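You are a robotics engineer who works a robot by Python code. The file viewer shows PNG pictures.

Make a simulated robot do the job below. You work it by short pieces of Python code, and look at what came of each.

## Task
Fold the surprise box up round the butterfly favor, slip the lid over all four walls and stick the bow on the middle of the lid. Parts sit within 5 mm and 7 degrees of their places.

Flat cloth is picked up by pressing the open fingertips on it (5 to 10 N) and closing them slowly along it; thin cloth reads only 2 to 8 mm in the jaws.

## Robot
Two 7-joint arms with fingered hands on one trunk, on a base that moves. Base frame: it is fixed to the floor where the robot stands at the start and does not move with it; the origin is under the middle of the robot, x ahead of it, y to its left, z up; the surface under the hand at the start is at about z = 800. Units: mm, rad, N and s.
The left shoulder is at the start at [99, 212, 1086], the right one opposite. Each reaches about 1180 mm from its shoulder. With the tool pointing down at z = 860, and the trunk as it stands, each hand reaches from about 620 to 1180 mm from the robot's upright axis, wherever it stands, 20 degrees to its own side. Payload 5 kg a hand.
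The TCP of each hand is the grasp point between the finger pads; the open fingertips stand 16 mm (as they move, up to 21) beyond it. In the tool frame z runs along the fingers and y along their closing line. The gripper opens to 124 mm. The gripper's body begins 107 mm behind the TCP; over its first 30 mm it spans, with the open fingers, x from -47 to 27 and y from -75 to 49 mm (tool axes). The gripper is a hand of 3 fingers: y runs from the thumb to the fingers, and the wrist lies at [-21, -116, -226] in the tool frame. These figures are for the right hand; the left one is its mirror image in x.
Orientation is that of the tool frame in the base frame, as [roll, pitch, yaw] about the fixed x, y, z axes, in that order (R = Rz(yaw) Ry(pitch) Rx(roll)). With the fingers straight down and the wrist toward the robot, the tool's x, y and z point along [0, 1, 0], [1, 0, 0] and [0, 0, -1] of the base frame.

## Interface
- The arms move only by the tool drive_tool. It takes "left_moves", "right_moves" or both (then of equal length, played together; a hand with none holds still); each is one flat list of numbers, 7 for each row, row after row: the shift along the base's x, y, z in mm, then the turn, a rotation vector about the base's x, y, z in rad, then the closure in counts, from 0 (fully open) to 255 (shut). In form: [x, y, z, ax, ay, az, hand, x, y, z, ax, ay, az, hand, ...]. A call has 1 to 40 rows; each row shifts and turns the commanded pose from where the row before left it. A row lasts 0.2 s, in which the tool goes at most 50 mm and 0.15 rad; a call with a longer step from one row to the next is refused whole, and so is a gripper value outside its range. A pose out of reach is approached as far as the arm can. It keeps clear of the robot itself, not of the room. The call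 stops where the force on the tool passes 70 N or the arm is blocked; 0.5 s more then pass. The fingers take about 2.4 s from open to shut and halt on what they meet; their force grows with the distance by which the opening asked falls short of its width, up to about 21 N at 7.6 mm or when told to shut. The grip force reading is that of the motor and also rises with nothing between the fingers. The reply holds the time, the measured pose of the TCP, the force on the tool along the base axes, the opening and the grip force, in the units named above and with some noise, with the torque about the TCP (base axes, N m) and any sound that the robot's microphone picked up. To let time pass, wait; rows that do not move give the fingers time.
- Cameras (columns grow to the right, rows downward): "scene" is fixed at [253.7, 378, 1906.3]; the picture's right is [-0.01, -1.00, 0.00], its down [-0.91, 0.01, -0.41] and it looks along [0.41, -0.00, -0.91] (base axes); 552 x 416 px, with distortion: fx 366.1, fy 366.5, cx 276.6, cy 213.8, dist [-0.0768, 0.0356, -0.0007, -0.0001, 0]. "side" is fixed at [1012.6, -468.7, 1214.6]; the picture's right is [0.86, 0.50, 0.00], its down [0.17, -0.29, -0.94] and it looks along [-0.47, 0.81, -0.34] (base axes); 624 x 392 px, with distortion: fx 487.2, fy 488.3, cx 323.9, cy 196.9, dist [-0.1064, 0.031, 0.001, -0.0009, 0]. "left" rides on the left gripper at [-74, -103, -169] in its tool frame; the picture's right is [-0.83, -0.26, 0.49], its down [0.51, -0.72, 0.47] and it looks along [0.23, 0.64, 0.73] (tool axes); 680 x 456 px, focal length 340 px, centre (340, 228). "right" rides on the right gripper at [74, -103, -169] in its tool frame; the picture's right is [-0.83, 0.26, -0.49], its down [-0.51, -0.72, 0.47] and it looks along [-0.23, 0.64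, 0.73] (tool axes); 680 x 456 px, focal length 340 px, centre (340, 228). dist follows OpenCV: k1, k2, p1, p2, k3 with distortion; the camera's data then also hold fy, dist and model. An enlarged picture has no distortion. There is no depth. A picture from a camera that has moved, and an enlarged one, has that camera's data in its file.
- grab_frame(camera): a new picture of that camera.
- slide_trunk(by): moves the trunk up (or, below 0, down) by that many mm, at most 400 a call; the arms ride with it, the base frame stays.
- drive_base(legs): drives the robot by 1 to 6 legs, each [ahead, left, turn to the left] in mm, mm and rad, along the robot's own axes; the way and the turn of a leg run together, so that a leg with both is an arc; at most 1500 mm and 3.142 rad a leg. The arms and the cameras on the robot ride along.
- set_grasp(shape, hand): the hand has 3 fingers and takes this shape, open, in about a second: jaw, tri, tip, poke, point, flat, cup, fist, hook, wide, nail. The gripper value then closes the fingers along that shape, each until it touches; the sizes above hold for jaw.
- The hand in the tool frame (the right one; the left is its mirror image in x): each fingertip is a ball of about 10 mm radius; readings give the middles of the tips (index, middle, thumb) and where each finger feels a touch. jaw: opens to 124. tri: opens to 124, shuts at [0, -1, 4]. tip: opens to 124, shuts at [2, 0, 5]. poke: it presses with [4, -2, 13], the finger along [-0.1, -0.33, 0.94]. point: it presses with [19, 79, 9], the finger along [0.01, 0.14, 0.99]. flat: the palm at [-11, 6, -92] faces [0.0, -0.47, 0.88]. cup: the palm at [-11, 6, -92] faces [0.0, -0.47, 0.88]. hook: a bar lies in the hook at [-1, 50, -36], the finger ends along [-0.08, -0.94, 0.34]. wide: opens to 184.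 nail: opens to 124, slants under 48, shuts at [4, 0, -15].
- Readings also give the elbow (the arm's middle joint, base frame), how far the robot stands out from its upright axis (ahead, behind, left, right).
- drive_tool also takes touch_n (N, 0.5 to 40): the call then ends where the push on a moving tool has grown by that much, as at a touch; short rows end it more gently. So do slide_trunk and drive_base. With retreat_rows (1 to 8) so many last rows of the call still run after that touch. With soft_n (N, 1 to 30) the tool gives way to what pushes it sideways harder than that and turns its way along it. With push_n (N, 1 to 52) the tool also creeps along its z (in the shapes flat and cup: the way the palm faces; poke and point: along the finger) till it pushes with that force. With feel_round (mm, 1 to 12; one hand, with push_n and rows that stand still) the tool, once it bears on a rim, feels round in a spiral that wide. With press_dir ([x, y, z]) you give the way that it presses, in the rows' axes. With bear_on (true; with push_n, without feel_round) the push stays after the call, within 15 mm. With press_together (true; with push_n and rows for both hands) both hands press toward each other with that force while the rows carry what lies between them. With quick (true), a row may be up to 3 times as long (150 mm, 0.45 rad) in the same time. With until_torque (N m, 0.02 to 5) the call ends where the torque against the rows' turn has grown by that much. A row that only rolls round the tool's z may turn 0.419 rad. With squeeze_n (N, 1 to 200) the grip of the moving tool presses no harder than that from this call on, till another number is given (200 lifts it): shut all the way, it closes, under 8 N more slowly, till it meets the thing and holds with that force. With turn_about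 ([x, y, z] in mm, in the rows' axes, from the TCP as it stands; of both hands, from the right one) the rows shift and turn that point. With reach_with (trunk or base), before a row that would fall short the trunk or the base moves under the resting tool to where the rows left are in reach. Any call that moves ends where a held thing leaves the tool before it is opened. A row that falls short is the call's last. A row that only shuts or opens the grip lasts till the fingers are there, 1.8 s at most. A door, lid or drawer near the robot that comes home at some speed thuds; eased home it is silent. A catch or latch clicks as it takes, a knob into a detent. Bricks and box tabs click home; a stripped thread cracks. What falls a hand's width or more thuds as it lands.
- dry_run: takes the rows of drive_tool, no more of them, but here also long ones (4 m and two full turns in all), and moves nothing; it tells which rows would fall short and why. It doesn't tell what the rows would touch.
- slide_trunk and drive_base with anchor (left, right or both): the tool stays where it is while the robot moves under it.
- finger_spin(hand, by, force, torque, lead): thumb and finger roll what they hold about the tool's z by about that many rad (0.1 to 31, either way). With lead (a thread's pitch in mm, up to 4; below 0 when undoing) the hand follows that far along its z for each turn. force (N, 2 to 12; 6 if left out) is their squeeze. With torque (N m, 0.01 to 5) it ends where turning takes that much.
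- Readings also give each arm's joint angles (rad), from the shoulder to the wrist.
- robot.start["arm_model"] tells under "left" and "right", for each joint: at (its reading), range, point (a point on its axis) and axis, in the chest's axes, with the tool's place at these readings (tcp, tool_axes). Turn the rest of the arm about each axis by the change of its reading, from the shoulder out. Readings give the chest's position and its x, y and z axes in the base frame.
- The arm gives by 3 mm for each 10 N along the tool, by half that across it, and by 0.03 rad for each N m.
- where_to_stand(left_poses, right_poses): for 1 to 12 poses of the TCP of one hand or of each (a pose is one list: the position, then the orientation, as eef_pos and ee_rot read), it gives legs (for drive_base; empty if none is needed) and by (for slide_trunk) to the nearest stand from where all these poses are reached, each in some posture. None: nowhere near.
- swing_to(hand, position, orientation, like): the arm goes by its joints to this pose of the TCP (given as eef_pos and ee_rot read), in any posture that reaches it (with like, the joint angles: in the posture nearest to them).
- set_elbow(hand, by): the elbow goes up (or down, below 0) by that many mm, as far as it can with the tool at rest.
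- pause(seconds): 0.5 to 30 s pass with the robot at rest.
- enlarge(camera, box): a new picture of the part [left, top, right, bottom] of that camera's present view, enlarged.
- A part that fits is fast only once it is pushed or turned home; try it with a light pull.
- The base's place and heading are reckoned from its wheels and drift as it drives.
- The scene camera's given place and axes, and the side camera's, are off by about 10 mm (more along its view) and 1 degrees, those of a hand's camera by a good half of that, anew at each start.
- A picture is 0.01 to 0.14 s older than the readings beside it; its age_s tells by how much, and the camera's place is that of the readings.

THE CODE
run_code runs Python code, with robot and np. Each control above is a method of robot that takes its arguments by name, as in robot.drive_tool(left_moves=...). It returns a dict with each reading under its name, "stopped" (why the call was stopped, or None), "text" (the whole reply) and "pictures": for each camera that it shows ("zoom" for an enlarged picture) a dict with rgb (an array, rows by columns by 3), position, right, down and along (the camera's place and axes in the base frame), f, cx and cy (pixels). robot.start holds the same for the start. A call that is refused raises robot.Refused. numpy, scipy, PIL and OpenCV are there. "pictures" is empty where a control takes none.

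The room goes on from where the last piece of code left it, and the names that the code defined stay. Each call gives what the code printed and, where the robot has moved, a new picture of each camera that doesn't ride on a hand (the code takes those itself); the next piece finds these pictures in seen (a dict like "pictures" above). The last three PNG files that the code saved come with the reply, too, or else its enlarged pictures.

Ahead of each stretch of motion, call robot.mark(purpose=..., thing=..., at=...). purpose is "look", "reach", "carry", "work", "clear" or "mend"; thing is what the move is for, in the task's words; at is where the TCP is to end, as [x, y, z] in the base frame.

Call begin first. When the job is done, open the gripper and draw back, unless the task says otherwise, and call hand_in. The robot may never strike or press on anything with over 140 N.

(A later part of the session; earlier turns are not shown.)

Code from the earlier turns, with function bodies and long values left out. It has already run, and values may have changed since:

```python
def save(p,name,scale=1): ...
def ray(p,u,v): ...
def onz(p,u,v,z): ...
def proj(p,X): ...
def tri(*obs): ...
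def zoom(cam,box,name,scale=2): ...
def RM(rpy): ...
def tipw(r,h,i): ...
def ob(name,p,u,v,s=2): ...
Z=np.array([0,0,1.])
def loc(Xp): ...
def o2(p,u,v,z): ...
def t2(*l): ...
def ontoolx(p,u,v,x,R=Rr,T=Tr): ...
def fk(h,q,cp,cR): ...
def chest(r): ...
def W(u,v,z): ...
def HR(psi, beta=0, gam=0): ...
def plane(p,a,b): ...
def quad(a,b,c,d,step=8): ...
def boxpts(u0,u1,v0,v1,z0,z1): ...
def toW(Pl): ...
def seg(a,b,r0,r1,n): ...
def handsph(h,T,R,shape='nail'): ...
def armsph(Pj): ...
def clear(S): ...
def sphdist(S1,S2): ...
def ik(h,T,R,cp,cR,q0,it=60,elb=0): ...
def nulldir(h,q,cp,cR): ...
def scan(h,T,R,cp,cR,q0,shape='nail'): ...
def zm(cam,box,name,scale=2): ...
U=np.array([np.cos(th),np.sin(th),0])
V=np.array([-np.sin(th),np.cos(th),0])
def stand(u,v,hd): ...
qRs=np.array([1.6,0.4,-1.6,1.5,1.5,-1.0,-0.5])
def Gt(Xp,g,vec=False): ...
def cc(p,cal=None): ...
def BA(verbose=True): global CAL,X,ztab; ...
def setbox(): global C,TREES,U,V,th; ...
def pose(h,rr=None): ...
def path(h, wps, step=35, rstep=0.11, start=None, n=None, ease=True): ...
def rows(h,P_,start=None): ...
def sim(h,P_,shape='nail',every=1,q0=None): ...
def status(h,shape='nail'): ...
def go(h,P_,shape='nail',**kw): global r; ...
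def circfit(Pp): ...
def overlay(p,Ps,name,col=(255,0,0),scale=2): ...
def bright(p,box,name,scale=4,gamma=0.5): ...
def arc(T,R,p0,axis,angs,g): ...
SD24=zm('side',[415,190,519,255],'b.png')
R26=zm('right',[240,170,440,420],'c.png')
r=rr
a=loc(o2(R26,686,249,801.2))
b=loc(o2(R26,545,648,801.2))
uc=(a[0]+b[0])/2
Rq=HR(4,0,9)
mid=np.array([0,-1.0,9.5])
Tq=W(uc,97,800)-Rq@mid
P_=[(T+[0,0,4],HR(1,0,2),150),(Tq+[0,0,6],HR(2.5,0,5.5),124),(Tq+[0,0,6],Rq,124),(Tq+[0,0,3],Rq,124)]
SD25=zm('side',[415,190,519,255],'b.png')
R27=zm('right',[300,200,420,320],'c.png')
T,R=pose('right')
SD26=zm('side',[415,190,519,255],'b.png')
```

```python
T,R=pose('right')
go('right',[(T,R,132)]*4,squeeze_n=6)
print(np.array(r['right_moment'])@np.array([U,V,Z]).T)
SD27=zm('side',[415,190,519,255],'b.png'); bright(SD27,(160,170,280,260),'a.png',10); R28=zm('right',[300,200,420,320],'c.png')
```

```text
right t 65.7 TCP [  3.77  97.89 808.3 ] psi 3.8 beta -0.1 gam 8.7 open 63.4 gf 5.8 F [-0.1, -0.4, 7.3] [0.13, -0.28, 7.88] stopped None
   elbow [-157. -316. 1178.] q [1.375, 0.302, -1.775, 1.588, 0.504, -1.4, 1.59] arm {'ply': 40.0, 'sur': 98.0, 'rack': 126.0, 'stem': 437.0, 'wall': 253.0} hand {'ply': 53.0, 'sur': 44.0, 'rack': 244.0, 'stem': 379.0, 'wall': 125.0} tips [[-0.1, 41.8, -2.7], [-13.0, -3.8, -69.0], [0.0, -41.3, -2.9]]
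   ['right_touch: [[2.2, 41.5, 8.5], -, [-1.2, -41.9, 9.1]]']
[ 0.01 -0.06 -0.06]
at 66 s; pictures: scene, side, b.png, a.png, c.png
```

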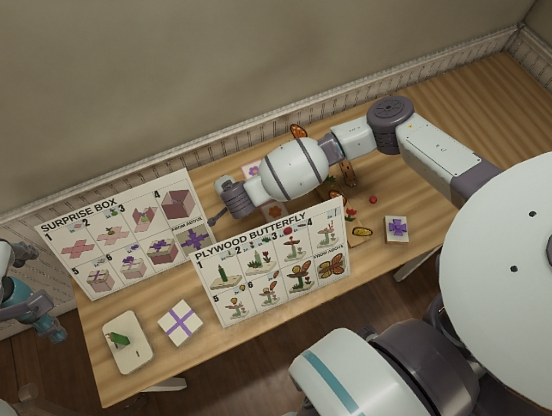

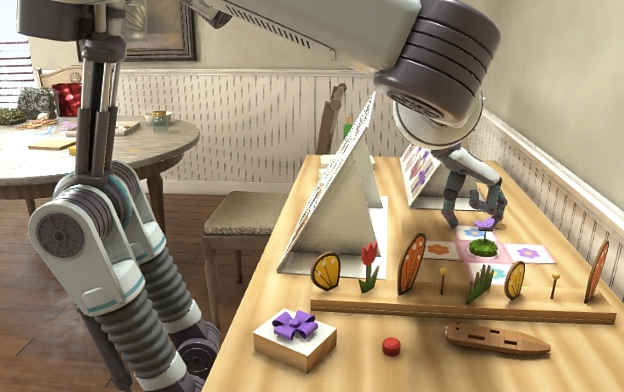

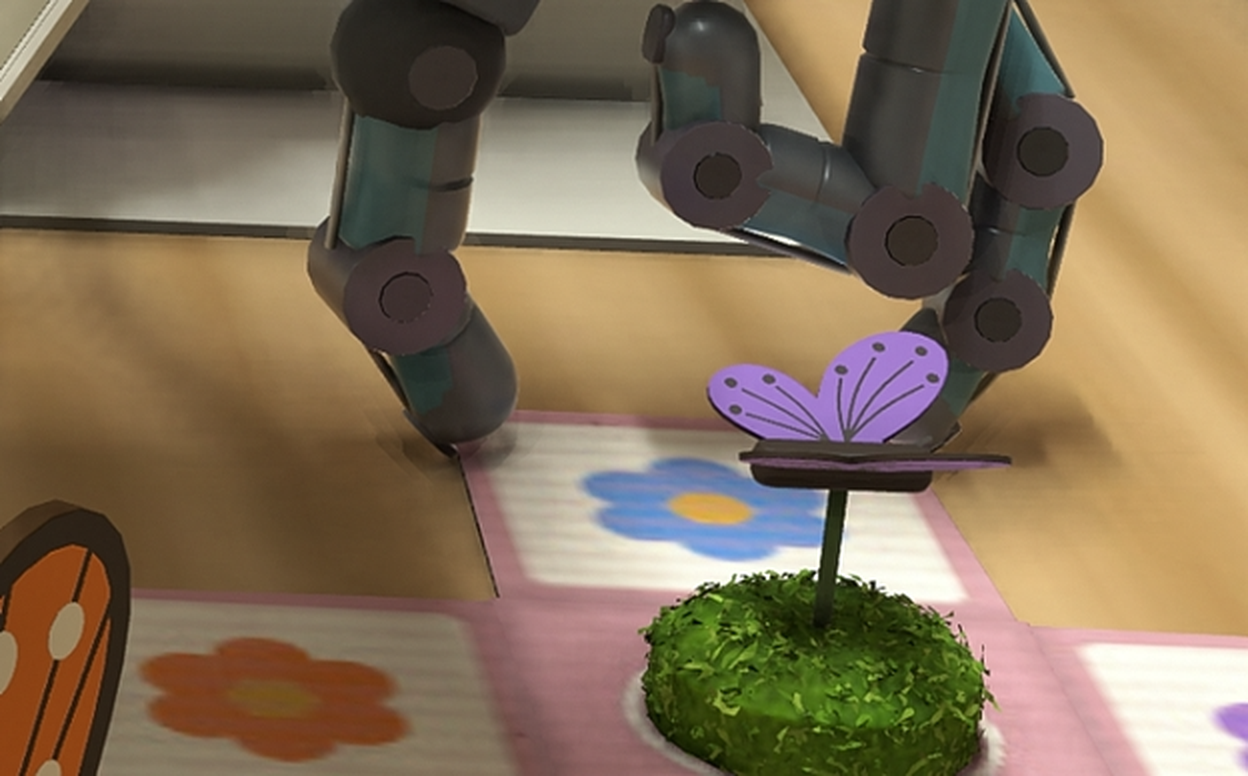

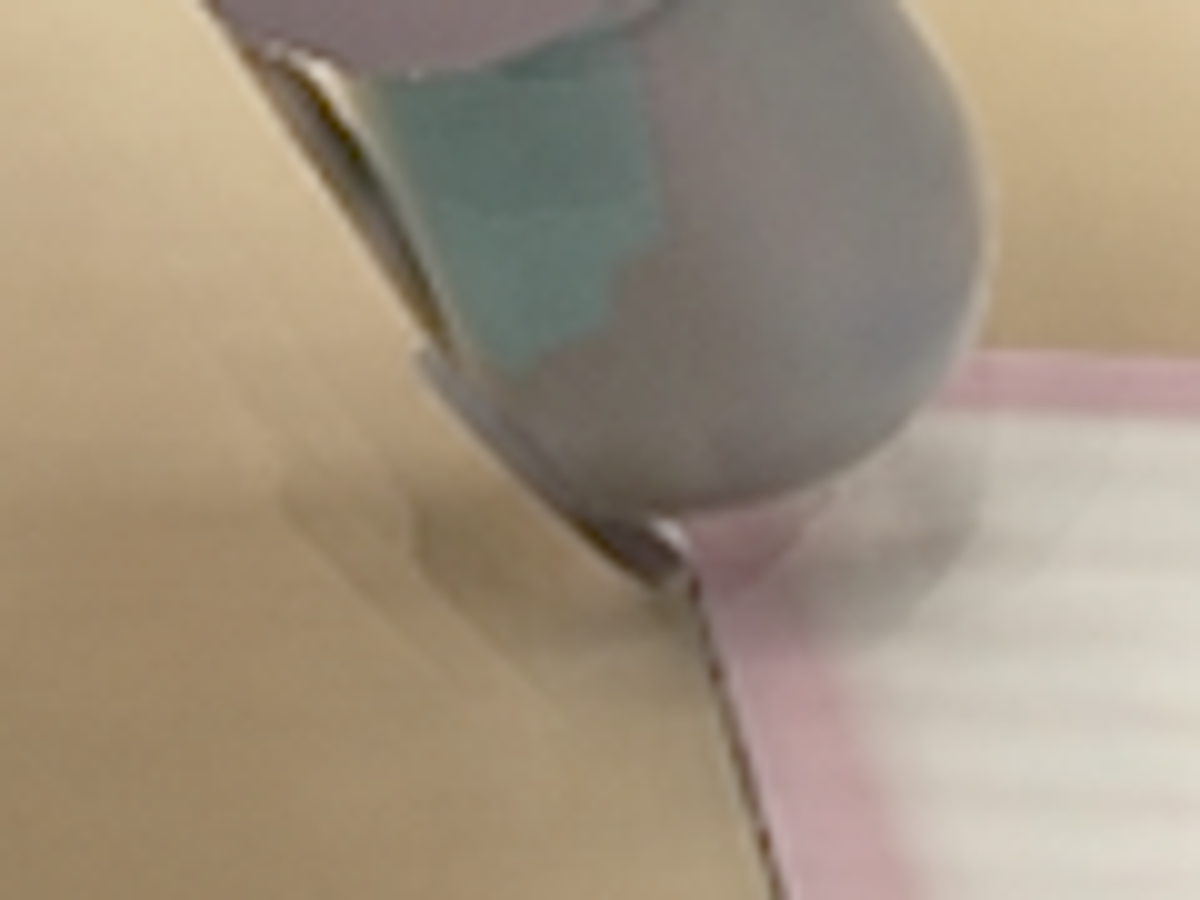

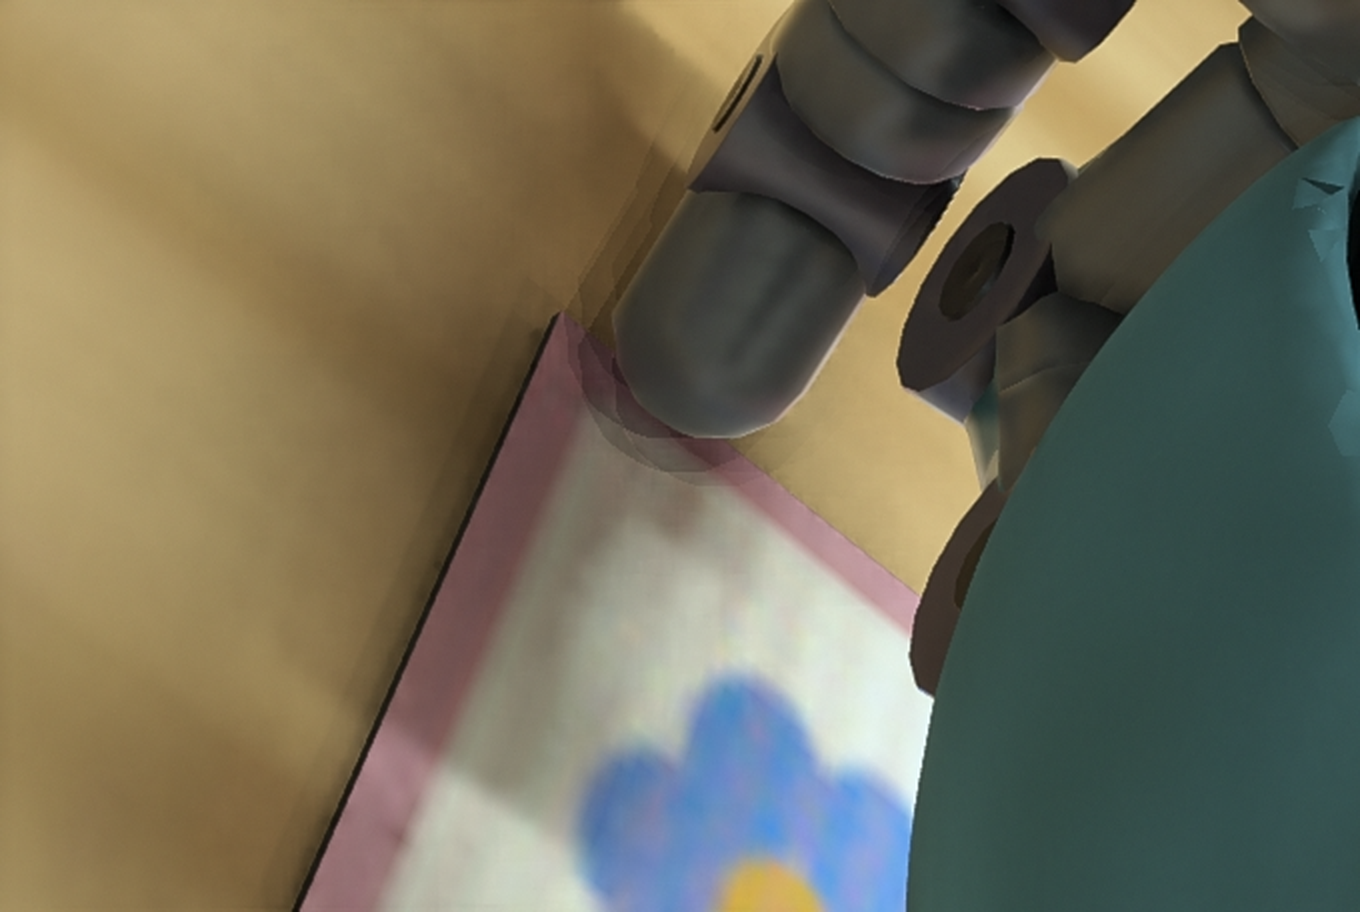

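```python
robot.mark(purpose='work',thing='surprise box left wall',at=W(4,70,868).tolist())
T,R=pose('right')
Ub=np.cos(np.radians(1.2))*U+np.sin(np.radians(1.2))*V
H0=W(2,29.0,799.8)
P_=[(T+[0,0,1.5],R,132),(T+[0,0,3],R,132)]+[(a+[0,0,4],b,g) for a,b,g in arc(T,R,H0,Ub,[0.5,2,4,6.5,9.5,12],132)]
sim('right',P_,every=4)
go('right',P_)
print(np.array(r['right_moment'])@np.array([U,V,Z]).T)
SD28=zm('side',[415,180,545,270],'b.png'); R29=zm('right',[240,170,680,456],'c.png')
```

```text
0 [  4.  98. 810.] True elb [-156. -314. 1178.] ply 39.0 hand sur 45.0 [ 1.37  0.3  -1.78  1.59  0.5  -1.4   1.59]
4 [  4.  97. 817.] True elb [-158. -333. 1178.] ply 40.0 hand ply 52.0 [ 1.37  0.34 -1.76  1.63  0.49 -1.36  1.62]
7 [  4.  95. 826.] True elb [-165. -369. 1175.] ply 40.0 hand ply 53.0 [ 1.35  0.42 -1.72  1.69  0.45 -1.25  1.68]
right t 67.8 TCP [  5.73  94.93 823.7 ] psi 3.7 beta -0.4 gam -3.2 open 63.4 gf 5.8 F [0.0, 0.1, -0.1] None stopped None
   elbow [-166. -367. 1177.] q [1.346, 0.415, -1.719, 1.686, 0.459, -1.251, 1.67] arm {'ply': 42.0, 'sur': 138.0, 'rack': 114.0, 'stem': 487.0, 'wall': 253.0} hand {'ply': 56.0, 'sur': 70.0, 'rack': 205.0, 'stem': 415.0, 'wall': 123.0} tips [[0.7, 42.0, -1.4], [-12.4, -2.1, -71.3], [0.0, -41.3, -2.9]]
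   ['right_touch: [[0.1, 40.8, 7.8], -, [-4.8, -42.0, 10.1]]']
[ 0.01  0.01 -0.01]
at 68 s; pictures: scene, side, b.png, c.png
```

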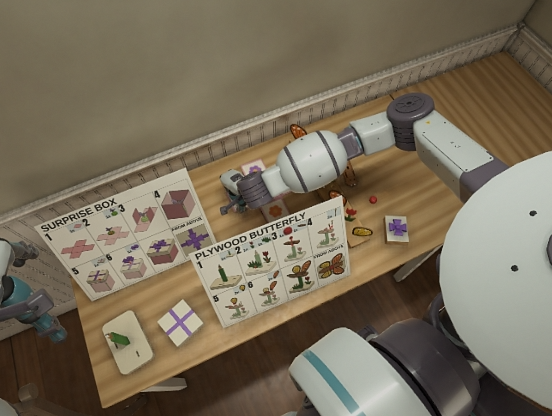

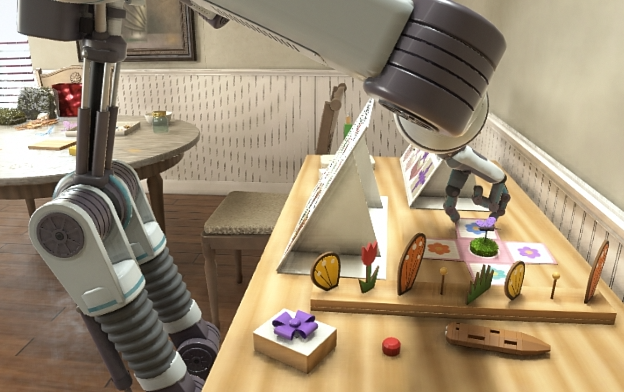

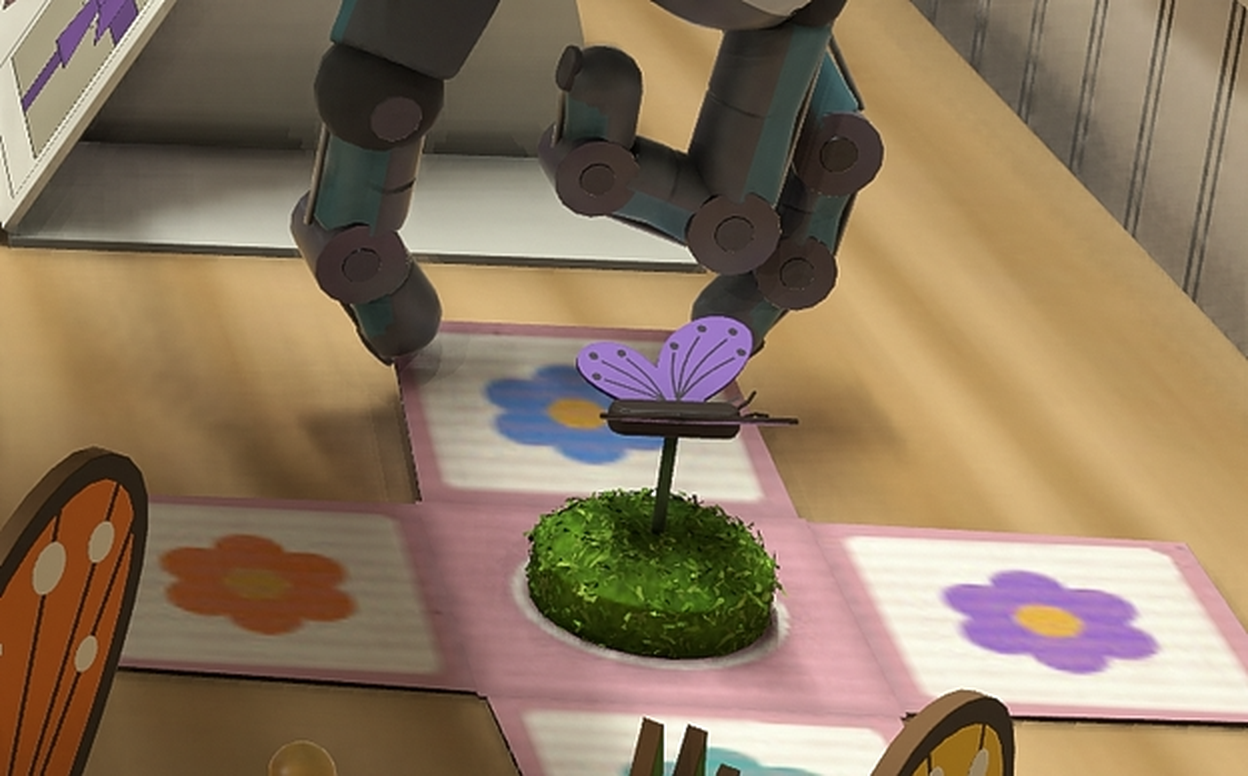

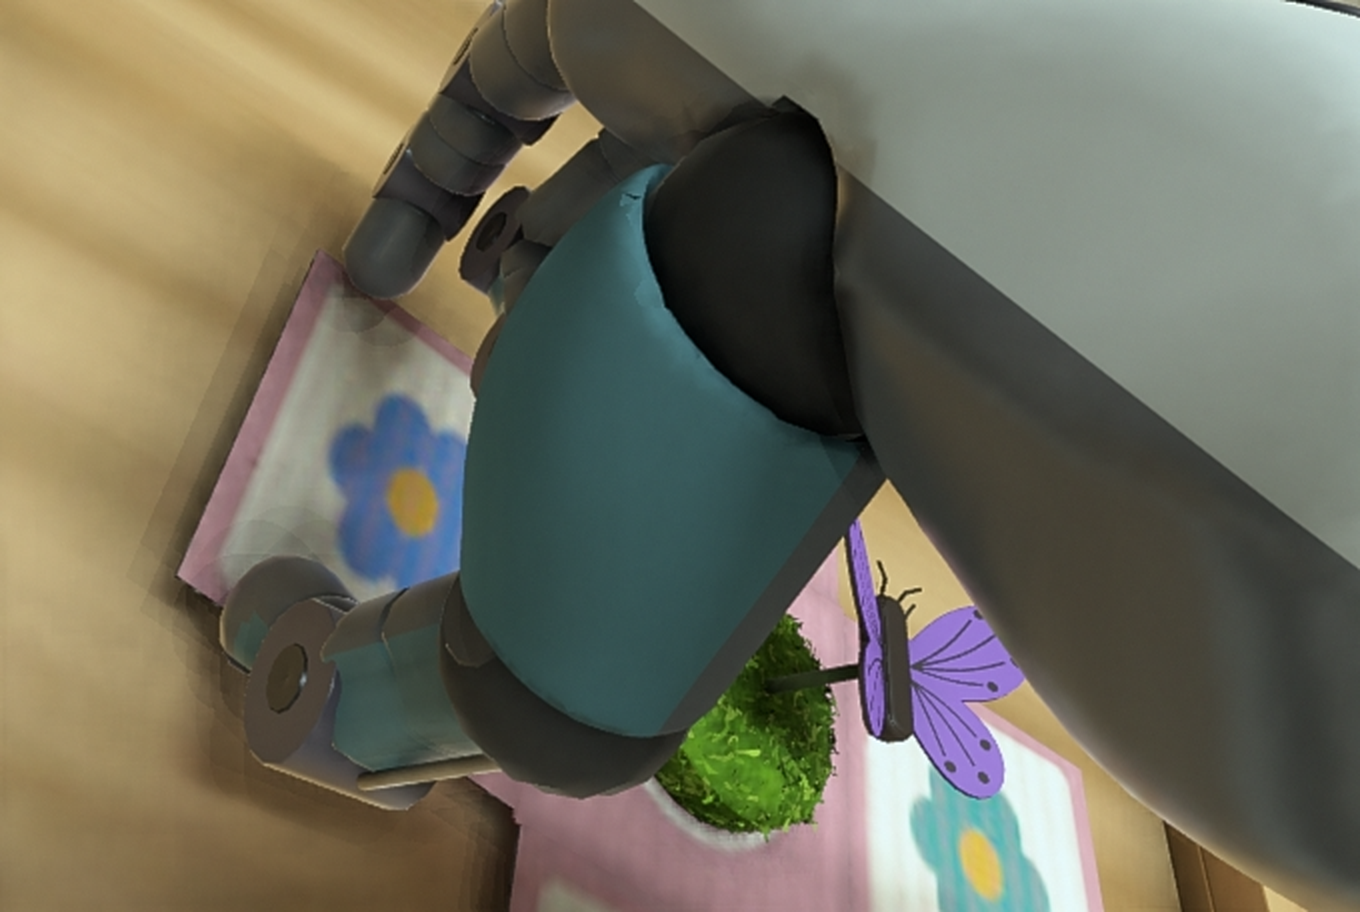

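```python
def onplane(p,u,v,n,p0):
    o,d=ray(cc(p),u/2,v/2); return o+d*((p0-o)@n)/(d@n)
print('before: hinge near',loc(o2(SD27,498,597,801.2)),'far',loc(o2(SD27,1026,623,801.2)))
print('hinge near on table',loc(o2(SD28,417,503,801.2)),'far',loc(o2(SD28,807,520,801.2)),'teal corner',loc(o2(SD28,486,695,801.2)),loc(o2(SD28,903,716,801.2)))
print('tri hinge near',[ (loc(a),b) for a,b in [t2((SD28,417,503),(R29,513,806))]])
print('teal corner',loc(o2(R29,1081,770,801.2)), 'pur_l',loc(o2(SD28,1185,543,801.2)))
print('blue_near',loc(t2((SD28,392,322),(R29,178,574))[0]))
T,R=pose('right'); print([loc(T+R@np.array(t)) for t in (r['right_touch'][0],r['right_touch'][2])])
SD29=zm('side',[415,190,565,290],'b.png')
```

```text
before: hinge near [-41.49  30.21 801.2 ] far [ 47.45  27.81 801.2 ]
hinge near on table [-39.6   38.38 801.2 ] far [ 51.78  37.13 801.2 ] teal corner [-42.08 -62.19 801.2 ] [ 46.02 -63.93 801.2 ]
tri hinge near [(array([-40.75,  29.1 , 805.66]), array([0.9, 0.9]))]
teal corner [  41.38 -149.7   801.2 ] pur_l [137.62  32.19 801.2 ]
blue_near [-35.15 112.22 818.38]
[array([ 46.46,  98.12, 816.23]), array([-35.83,  87.97, 813.03])]
at 68 s; pictures: b.png
```

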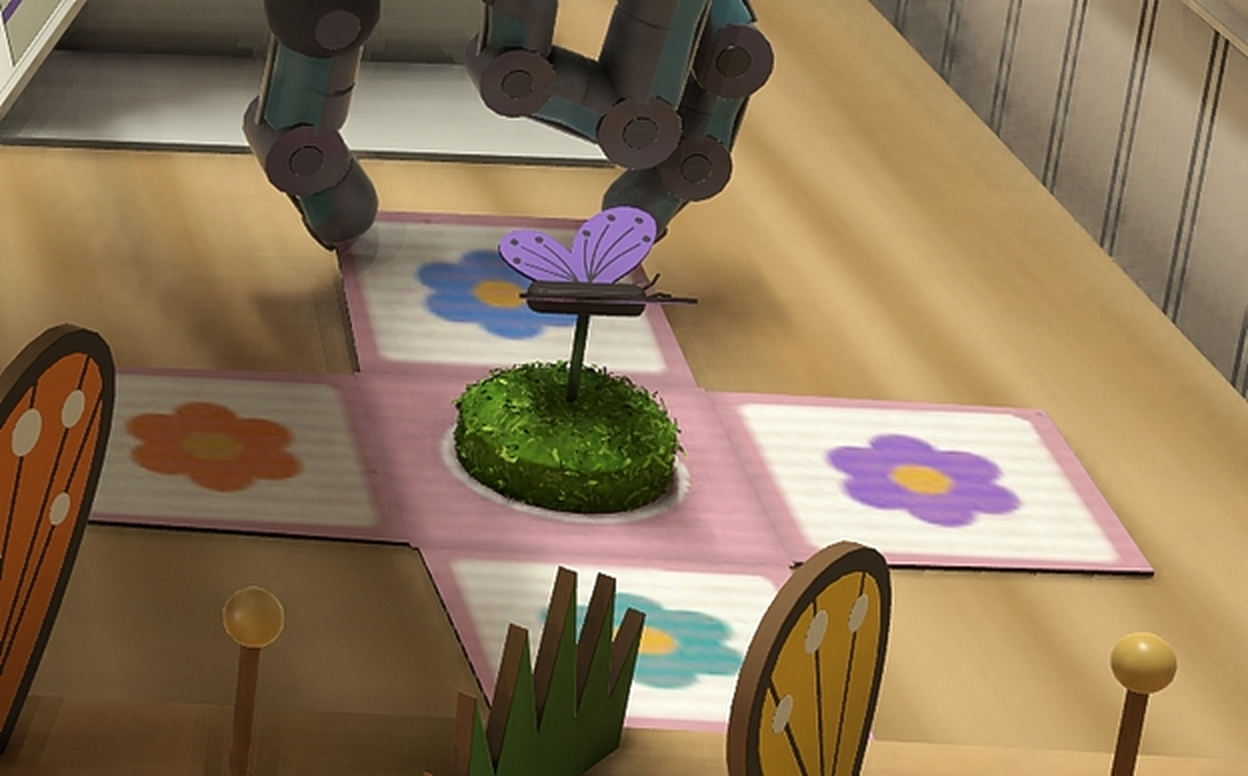

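```python
T,R=pose('right'); H0=W(4,28.5,799.8)
P_=arc(T,R,H0,Ub,[2,5,9,13,16],132)
sim('right',P_,every=4)
go('right',P_)
print(np.array(r['right_moment'])@np.array([U,V,Z]).T)
SD30=zm('side',[415,170,565,290],'b.png'); R30=zm('right',[240,170,680,456],'c.png')
```

```text
0 [  6.  94. 826.] True elb [-167. -376. 1173.] ply 42.0 hand ply 56.0 [ 1.34  0.43 -1.71  1.7   0.45 -1.22  1.68]
4 [  6.  86. 841.] True elb [-191. -435. 1162.] ply 39.0 hand ply 61.0 [ 1.28  0.55 -1.65  1.77  0.37 -1.01  1.79]
right t 69.6 TCP [  3.73  85.85 841.9 ] psi 3.5 beta -1.3 gam -19.3 open 60.9 gf 5.8 F [0.2, 0.2, -0.2] None stopped stopped in row 5 (right hand): the held thing left the tool; the commanded pose is now the measured one
   elbow [-191. -436. 1159.] q [1.276, 0.56, -1.644, 1.778, 0.363, -1.016, 1.789] arm {'ply': 38.0, 'sur': 198.0, 'rack': 89.0, 'stem': 553.0, 'wall': 260.0} hand {'ply': 58.0, 'sur': 117.0, 'rack': 146.0, 'stem': 472.0, 'wall': 125.0} tips [[0.5, 36.5, -4.0], [-12.8, -4.3, -60.1], [0.7, -38.1, -5.3]]
   ['stopped in row 5 (right hand): the held thing left the tool; the commanded pose is now the measured one']
[-0.04  0.01 -0.02]
at 70 s; pictures: scene, side, b.png, c.png
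```

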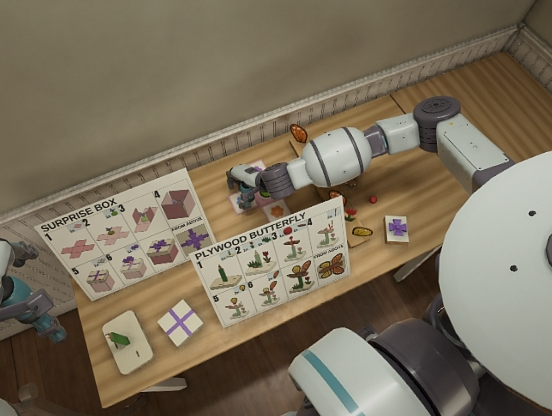

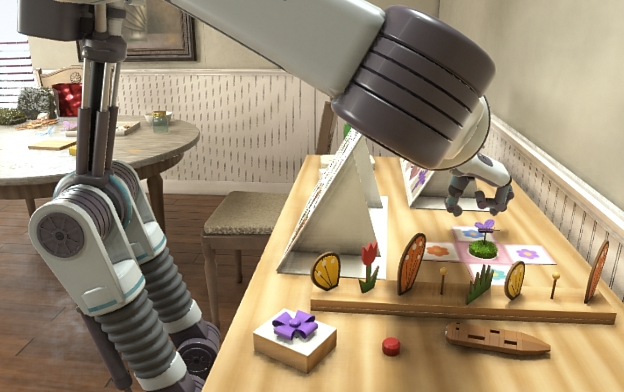

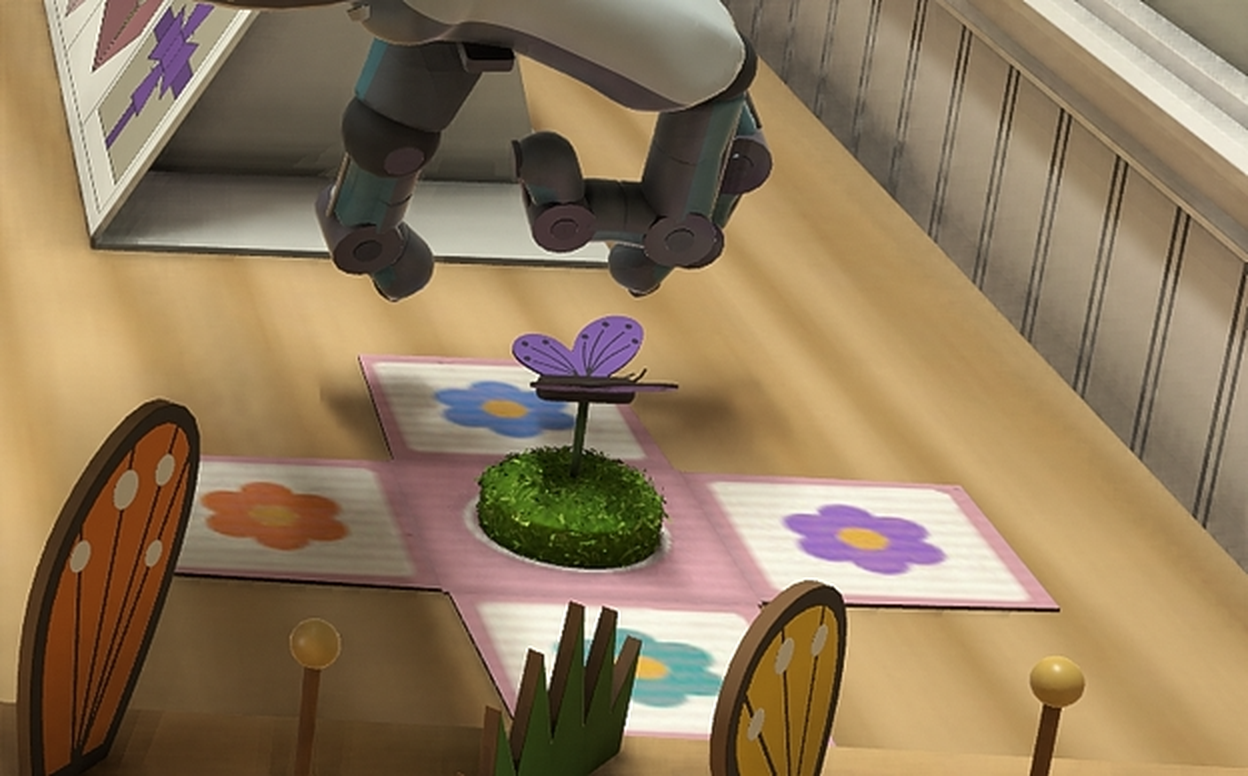

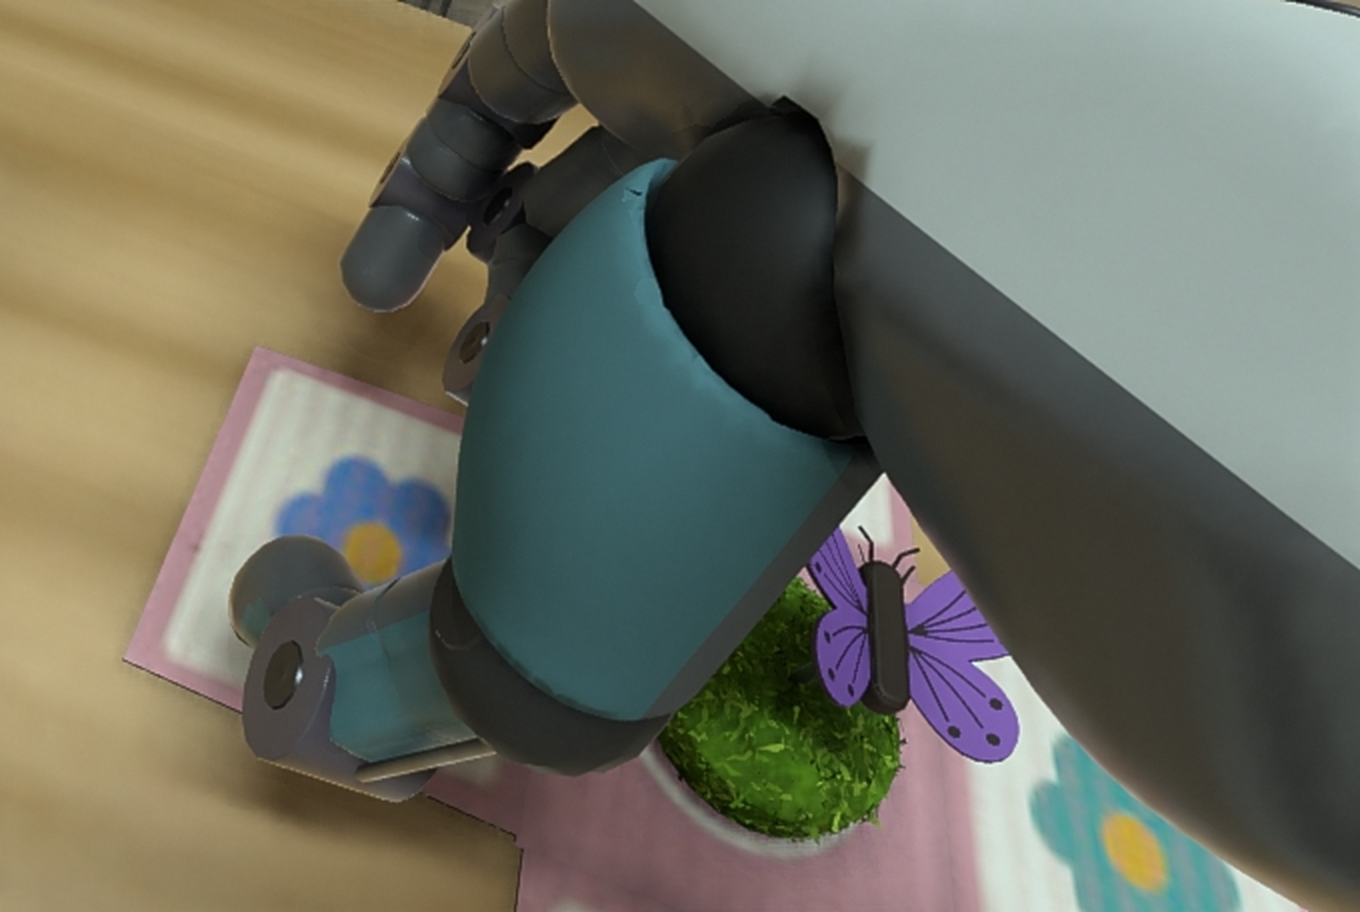

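```python
for n,l in {'blue_near':[(SD30,358,356),(R30,123,659)],'hinge':[(SD30,391,458),(R30,515,836)]}.items():
    a,b=t2(*l); print(n,loc(a),b,loc(o2(*l[0],801.2)),loc(o2(*l[1],801.2)))
print('blue_far',loc(o2(R30,257,347,801.2)),'pur_l',loc(o2(SD30,961,486,801.2)),'pur_r',loc(o2(SD30,1060,607,801.2)),'b_to',loc(o2(SD30,446,591,801.2)))
SD31=zm('side',[430,205,534,270],'a.png'); L8=zm('left',[570,110,680,230],'b.png')
bright(SD31,(60,50,260,190),'c.png',6,0.8)
```

```text
blue_near [-42.15 108.72 800.93] [0.2 0.2] [-42.04 108.2  801.2 ] [-42.45 108.72 801.2 ]
hinge [-45.18  23.78 801.68] [0. 0.] [-44.95  24.84 801.2 ] [-45.05  23.64 801.2 ]
blue_far [ 38.72 108.85 801.2 ] pur_l [129.68  20.29 801.2 ] pur_r [130.24 -60.58 801.2 ] b_to [-44.68 -66.69 801.2 ]
at 70 s; pictures: a.png, b.png, c.png
```

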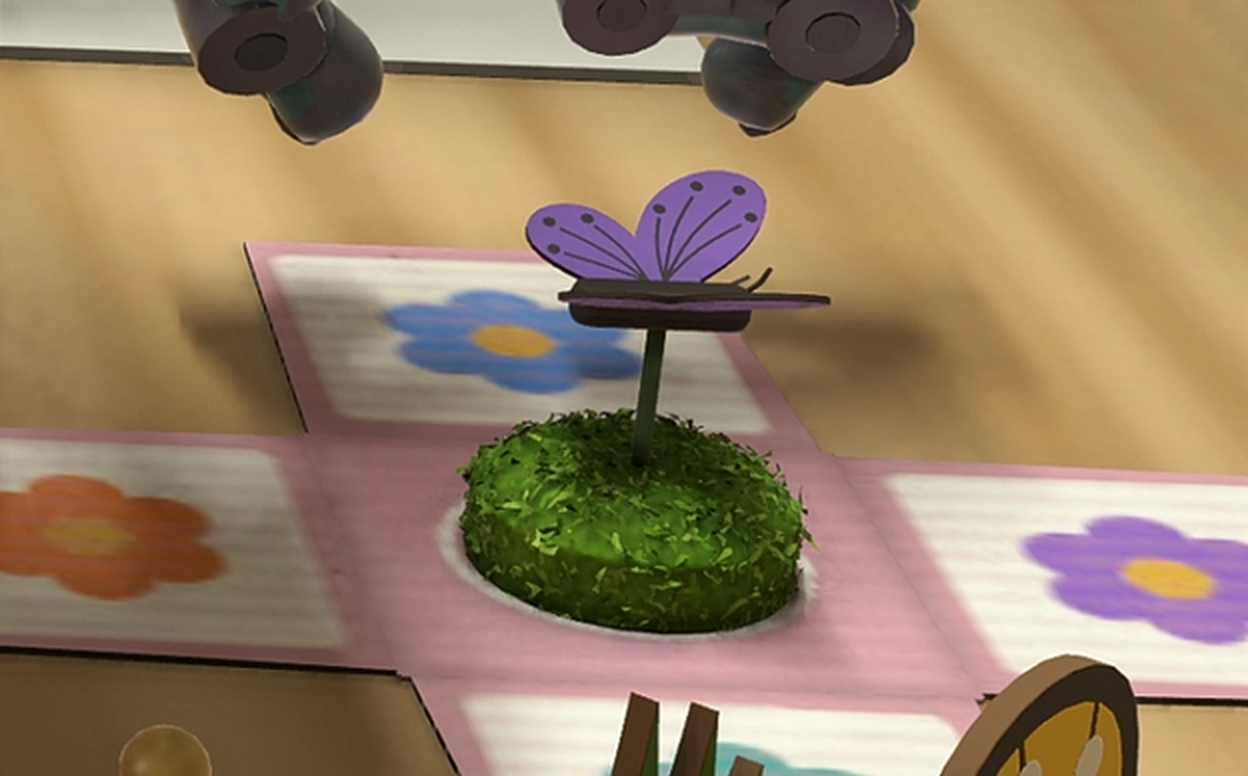

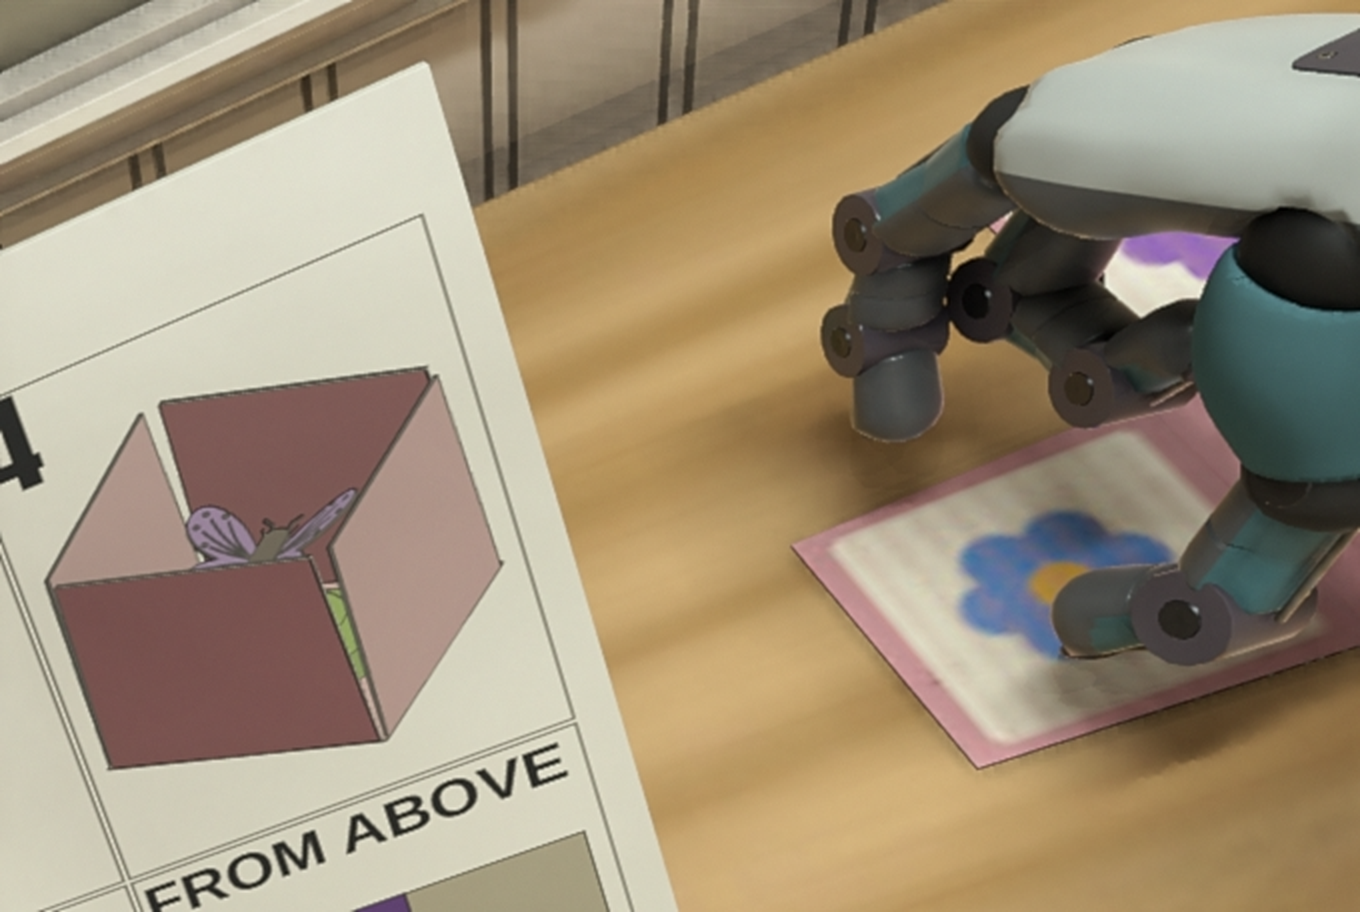

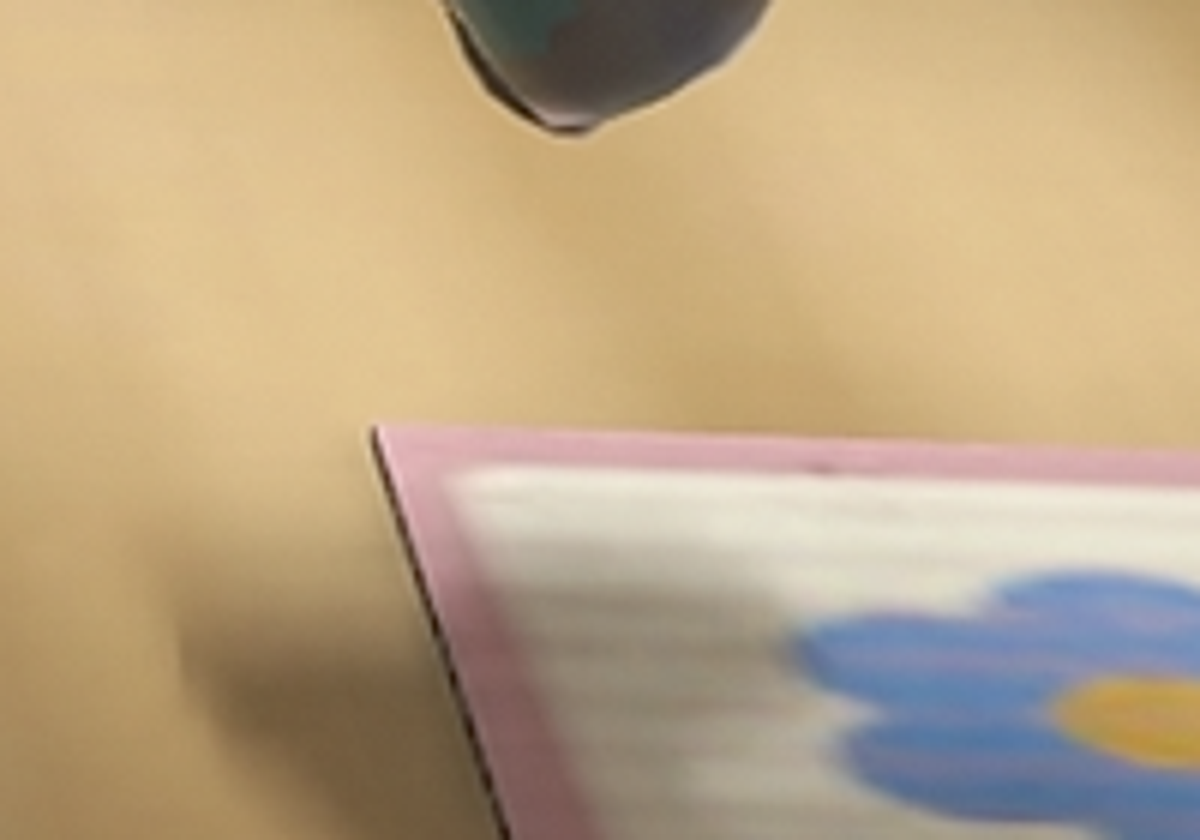

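```python
bc=np.array([-0.3,-21.0])
def pinch_pose(side,rad=69.5,c=None):
    c=bc if c is None else c
    Rq=HR(94,0,9); return W(c[0]+side*(44.7+rad),c[1]-0.9,800.0)-Rq@np.array([1.5,-1.4,9.0]),Rq
def sweep(side,amax=42):
    T0,R0_=pinch_pose(side); ax=-V*side
    return arc(T0,R0_,W(bc[0]+side*44.7,0,800.5),ax,np.linspace(0,amax,6),124)
SW=[]
for s_ in (1,-1):
    for T_,R_,g in sweep(s_): SW+=handsph('right',T_,R_)
    print(s_,[loc(a[0]).round().tolist() for a in sweep(s_)][::5],[min(clear(handsph('right',a[0],a[1])).items(),key=lambda k:k[1]) for a in sweep(s_)])
    for u_ in (125,90,55,35): SW+=handsph('right',W(bc[0]+s_*u_,bc[1],815+(125-u_)*0.7),HR(90))
def Lsph(T,R,shape):
    m=np.array([-1,1,1.])
    S=seg((-21,-116,-226),(-21,-83,-182),58,42,3)+seg((-21,-83,-182),(-8,15,-118),40,34,5)+seg((-10,-45,-125),(2,-50,-75),26,17,3)+[((74,-103,-169),22)]+seg((10,-83,-182),(74,-103,-169),10,10,4)
    if shape=='shut': S+=seg((0,-50,-75),(0,-11,4),15,12,5)+seg((-4,35,-105),(-4,38,-45),25,26,4)+seg((-4,38,-45),(-4,10,5),26,22,4)
    if shape=='point': S+=seg((10,45,-105),(19,79,0),15,11,7)+seg((-14,35,-100),(-14,38,-36),15,16,4)+seg((0,-50,-75),(0,-10,-35),15,13,4)
    return [(T+R@(np.array(p)*m),r_) for p,r_ in S]
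cp,cR=chest(r); res=[]
qA=np.array([-0.9,2.4,0.8,1.8,0.5,-0.8,1.5])
for shape,tip in (('shut',np.array([0,0,16.])),('point',np.array([-19,79,9.]))):
  for vv in (72,88):
    for psi in (-20,-35,-50,-65):
      for be in (-10,0,12):
        for ga in (0,12):
            R_=HR(psi,be,ga); T_=W(0,vv,801.5)-R_@tip; S=Lsph(T_,R_,shape)
            res.append((min(min(clear(S).values()),sphdist(S,SW)),shape,vv,psi,be,ga,min(clear(S).values()),round(sphdist(S,SW))))
for sh in ('shut','point'):
  for a in sorted([x for x in res if x[1]==sh],reverse=True)[:5]:
    _,shape,vv,psi,be,ga,_,_=a; tip=np.array([0,0,16.]) if shape=='shut' else np.array([-19,79,9.])
    R_=HR(psi,be,ga); T_=W(0,vv,801.5)-R_@tip
    out=[]
    for q0 in (qA,qRs):
        o=scan('left',T_,R_,cp,cR,q0)
        if o: b=max(o,key=lambda a:min(a[2].values())); out.append((loc(b[1]).round().tolist(),min(b[2].values()),min([x[1][2].round() for x in o if min(x[2].values())>15],default=None),b[3].round(2).tolist()))
    print(a[1:],out)
```

```text
1 [[114.0, -20.0, 809.0], [90.0, -20.0, 853.0]] [('wall', 43.0), ('rack', 63.0), ('rack', 57.0), ('rack', 55.0), ('rack', 45.0), ('rack', 35.0)]
-1 [[-115.0, -20.0, 809.0], [-91.0, -20.0, 853.0]] [('rack', 45.0), ('rack', 58.0), ('rack', 73.0), ('rack', 84.0), ('rack', 83.0), ('rack', 59.0)]
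('shut', 88, -20, -10, 12, 5.0, 14) [([-272.0, 420.0, 1368.0], -1.0, None, [1.84, 0.5, -2.55, 1.73, -0.45, -0.4, 2.58])]
('shut', 88, -20, -10, 0, 32.0, 4) [([-256.0, 395.0, 1377.0], -2.0, None, [1.86, 0.44, -2.55, 1.8, -0.1, -0.61, 2.19])]
('shut', 88, -20, 0, 12, 3.0, 11) [([-267.0, 412.0, 1374.0], 33.0, np.float64(1322.0), [1.85, 0.48, -2.49, 1.68, 0.22, -0.24, 1.99])]
('shut', 88, -35, -10, 0, 20.0, 0) [([-272.0, 419.0, 1368.0], 6.0, None, [1.84, 0.5, -2.51, 1.74, -0.35, -0.36, 2.17])]
('shut', 72, -20, -10, 12, 18.0, -1) [([-262.0, 404.0, 1372.0], 3.0, None, [1.85, 0.46, -2.57, 1.74, -0.43, -0.43, 2.6])]
('point', 88, -20, 12, 0, 30.0, 34) [([-267.0, 407.0, 1419.0], 35.0, np.float64(1338.0), [1.96, 0.47, -2.55, 1.83, 0.79, -0.46, 1.42])]
('point', 72, -35, 12, 0, 23.0, 24) [([-274.0, 419.0, 1402.0], 50.0, np.float64(1317.0), [1.92, 0.5, -2.49, 1.76, 1.06, -0.36, 0.86])]
('point', 72, -20, 12, 0, 39.0, 19) [([-260.0, 395.0, 1419.0], 37.0, np.float64(1337.0), [1.96, 0.44, -2.54, 1.83, 0.78, -0.47, 1.45])]
('point', 72, -35, 0, 0, 15.0, 29) [([-287.0, 438.0, 1389.0], -1.0, None, [1.9, 0.55, -2.56, 1.81, 0.1, -0.3, 1.74])]
('point', 72, -20, 0, 12, 12.0, 44) [([-292.0, 445.0, 1379.0], -19.0, None, [1.87, 0.57, -2.56, 1.83, -0.06, -0.32, 2.2])]
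at 70 s; pictures: none, as the robot has not moved
```

```python
print({k:v for k,v in r.items() if k not in('pictures','text')})
p=robot.grab_frame(camera='scene'); 
p2=robot.grab_frame(camera='side')
from PIL import Image
Image.fromarray(p['pictures']['scene']['rgb']).resize((1104,832)).save('a.png')
Image.fromarray(p2['pictures']['side']['rgb']).resize((1248,784)).save('b.png')
```

```text
{'stopped': 'stopped in row 5 (right hand): the held thing left the tool; the commanded pose is now the measured one', 'time_s': 69.6, 'left_eef_pos': [378.7, 736.0, 1377.7], 'left_ee_rot': [3.138, 0.002, 2.154], 'left_wrist_force': [0.7, -0.7, 0.3], 'left_moment': [-0.01, 0.01, -0.01], 'left_gripper_width': 123.8, 'left_gripper_force': 0.1, 'left_shape': 'jaw', 'left_fingertips': [[-8.7, 70.6, 3.7], [16.1, 71.8, 5.0], [0.0, -72.1, 1.7]], 'left_joint angles': [0.393, 1.326, 0.641, 2.217, 1.499, -1.843, 0.51], 'left_elbow': [-28.7, 705.2, 1278.0], 'right_eef_pos': [823.5, 509.6, 841.9], 'right_ee_rot': [3.118, -0.336, 2.062], 'right_wrist_force': [0.2, 0.2, -0.2], 'right_moment': [-0.04, -0.01, -0.02], 'right_gripper_width': 60.9, 'right_gripper_force': 5.8, 'right_shape': 'nail', 'right_fingertips': [[0.5, 36.5, -4.0], [-12.8, -4.3, -60.1], [0.7, -38.1, -5.3]], 'right_joint angles': [1.276, 0.56, -1.644, 1.778, 0.363, -1.016, 1.789], 'right_elbow': [860.0, -46.1, 1159.4], "right joints allow a turn about the tool's z of": [1.92, -6.283], 'trunk travel left (down, up)': [-545.0, 18.0], 'robot x, y, heading': [290.2, 97.9, 0.586], 'stands out': [746.0, 260.0, 768.0, 512.0], 'chest position': [291.8, 99.5, 1367.1], 'chest axes': [[0.8192, 0.5402, -0.1925], [-0.5505, 0.8348, 0.0001], [0.1608, 0.1059, 0.9813]], 'stopped in row 5 (right hand)': 'the held thing left the tool; the commanded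 pose is now the measured one'}
at 70 s; pictures: a.png, b.png
```

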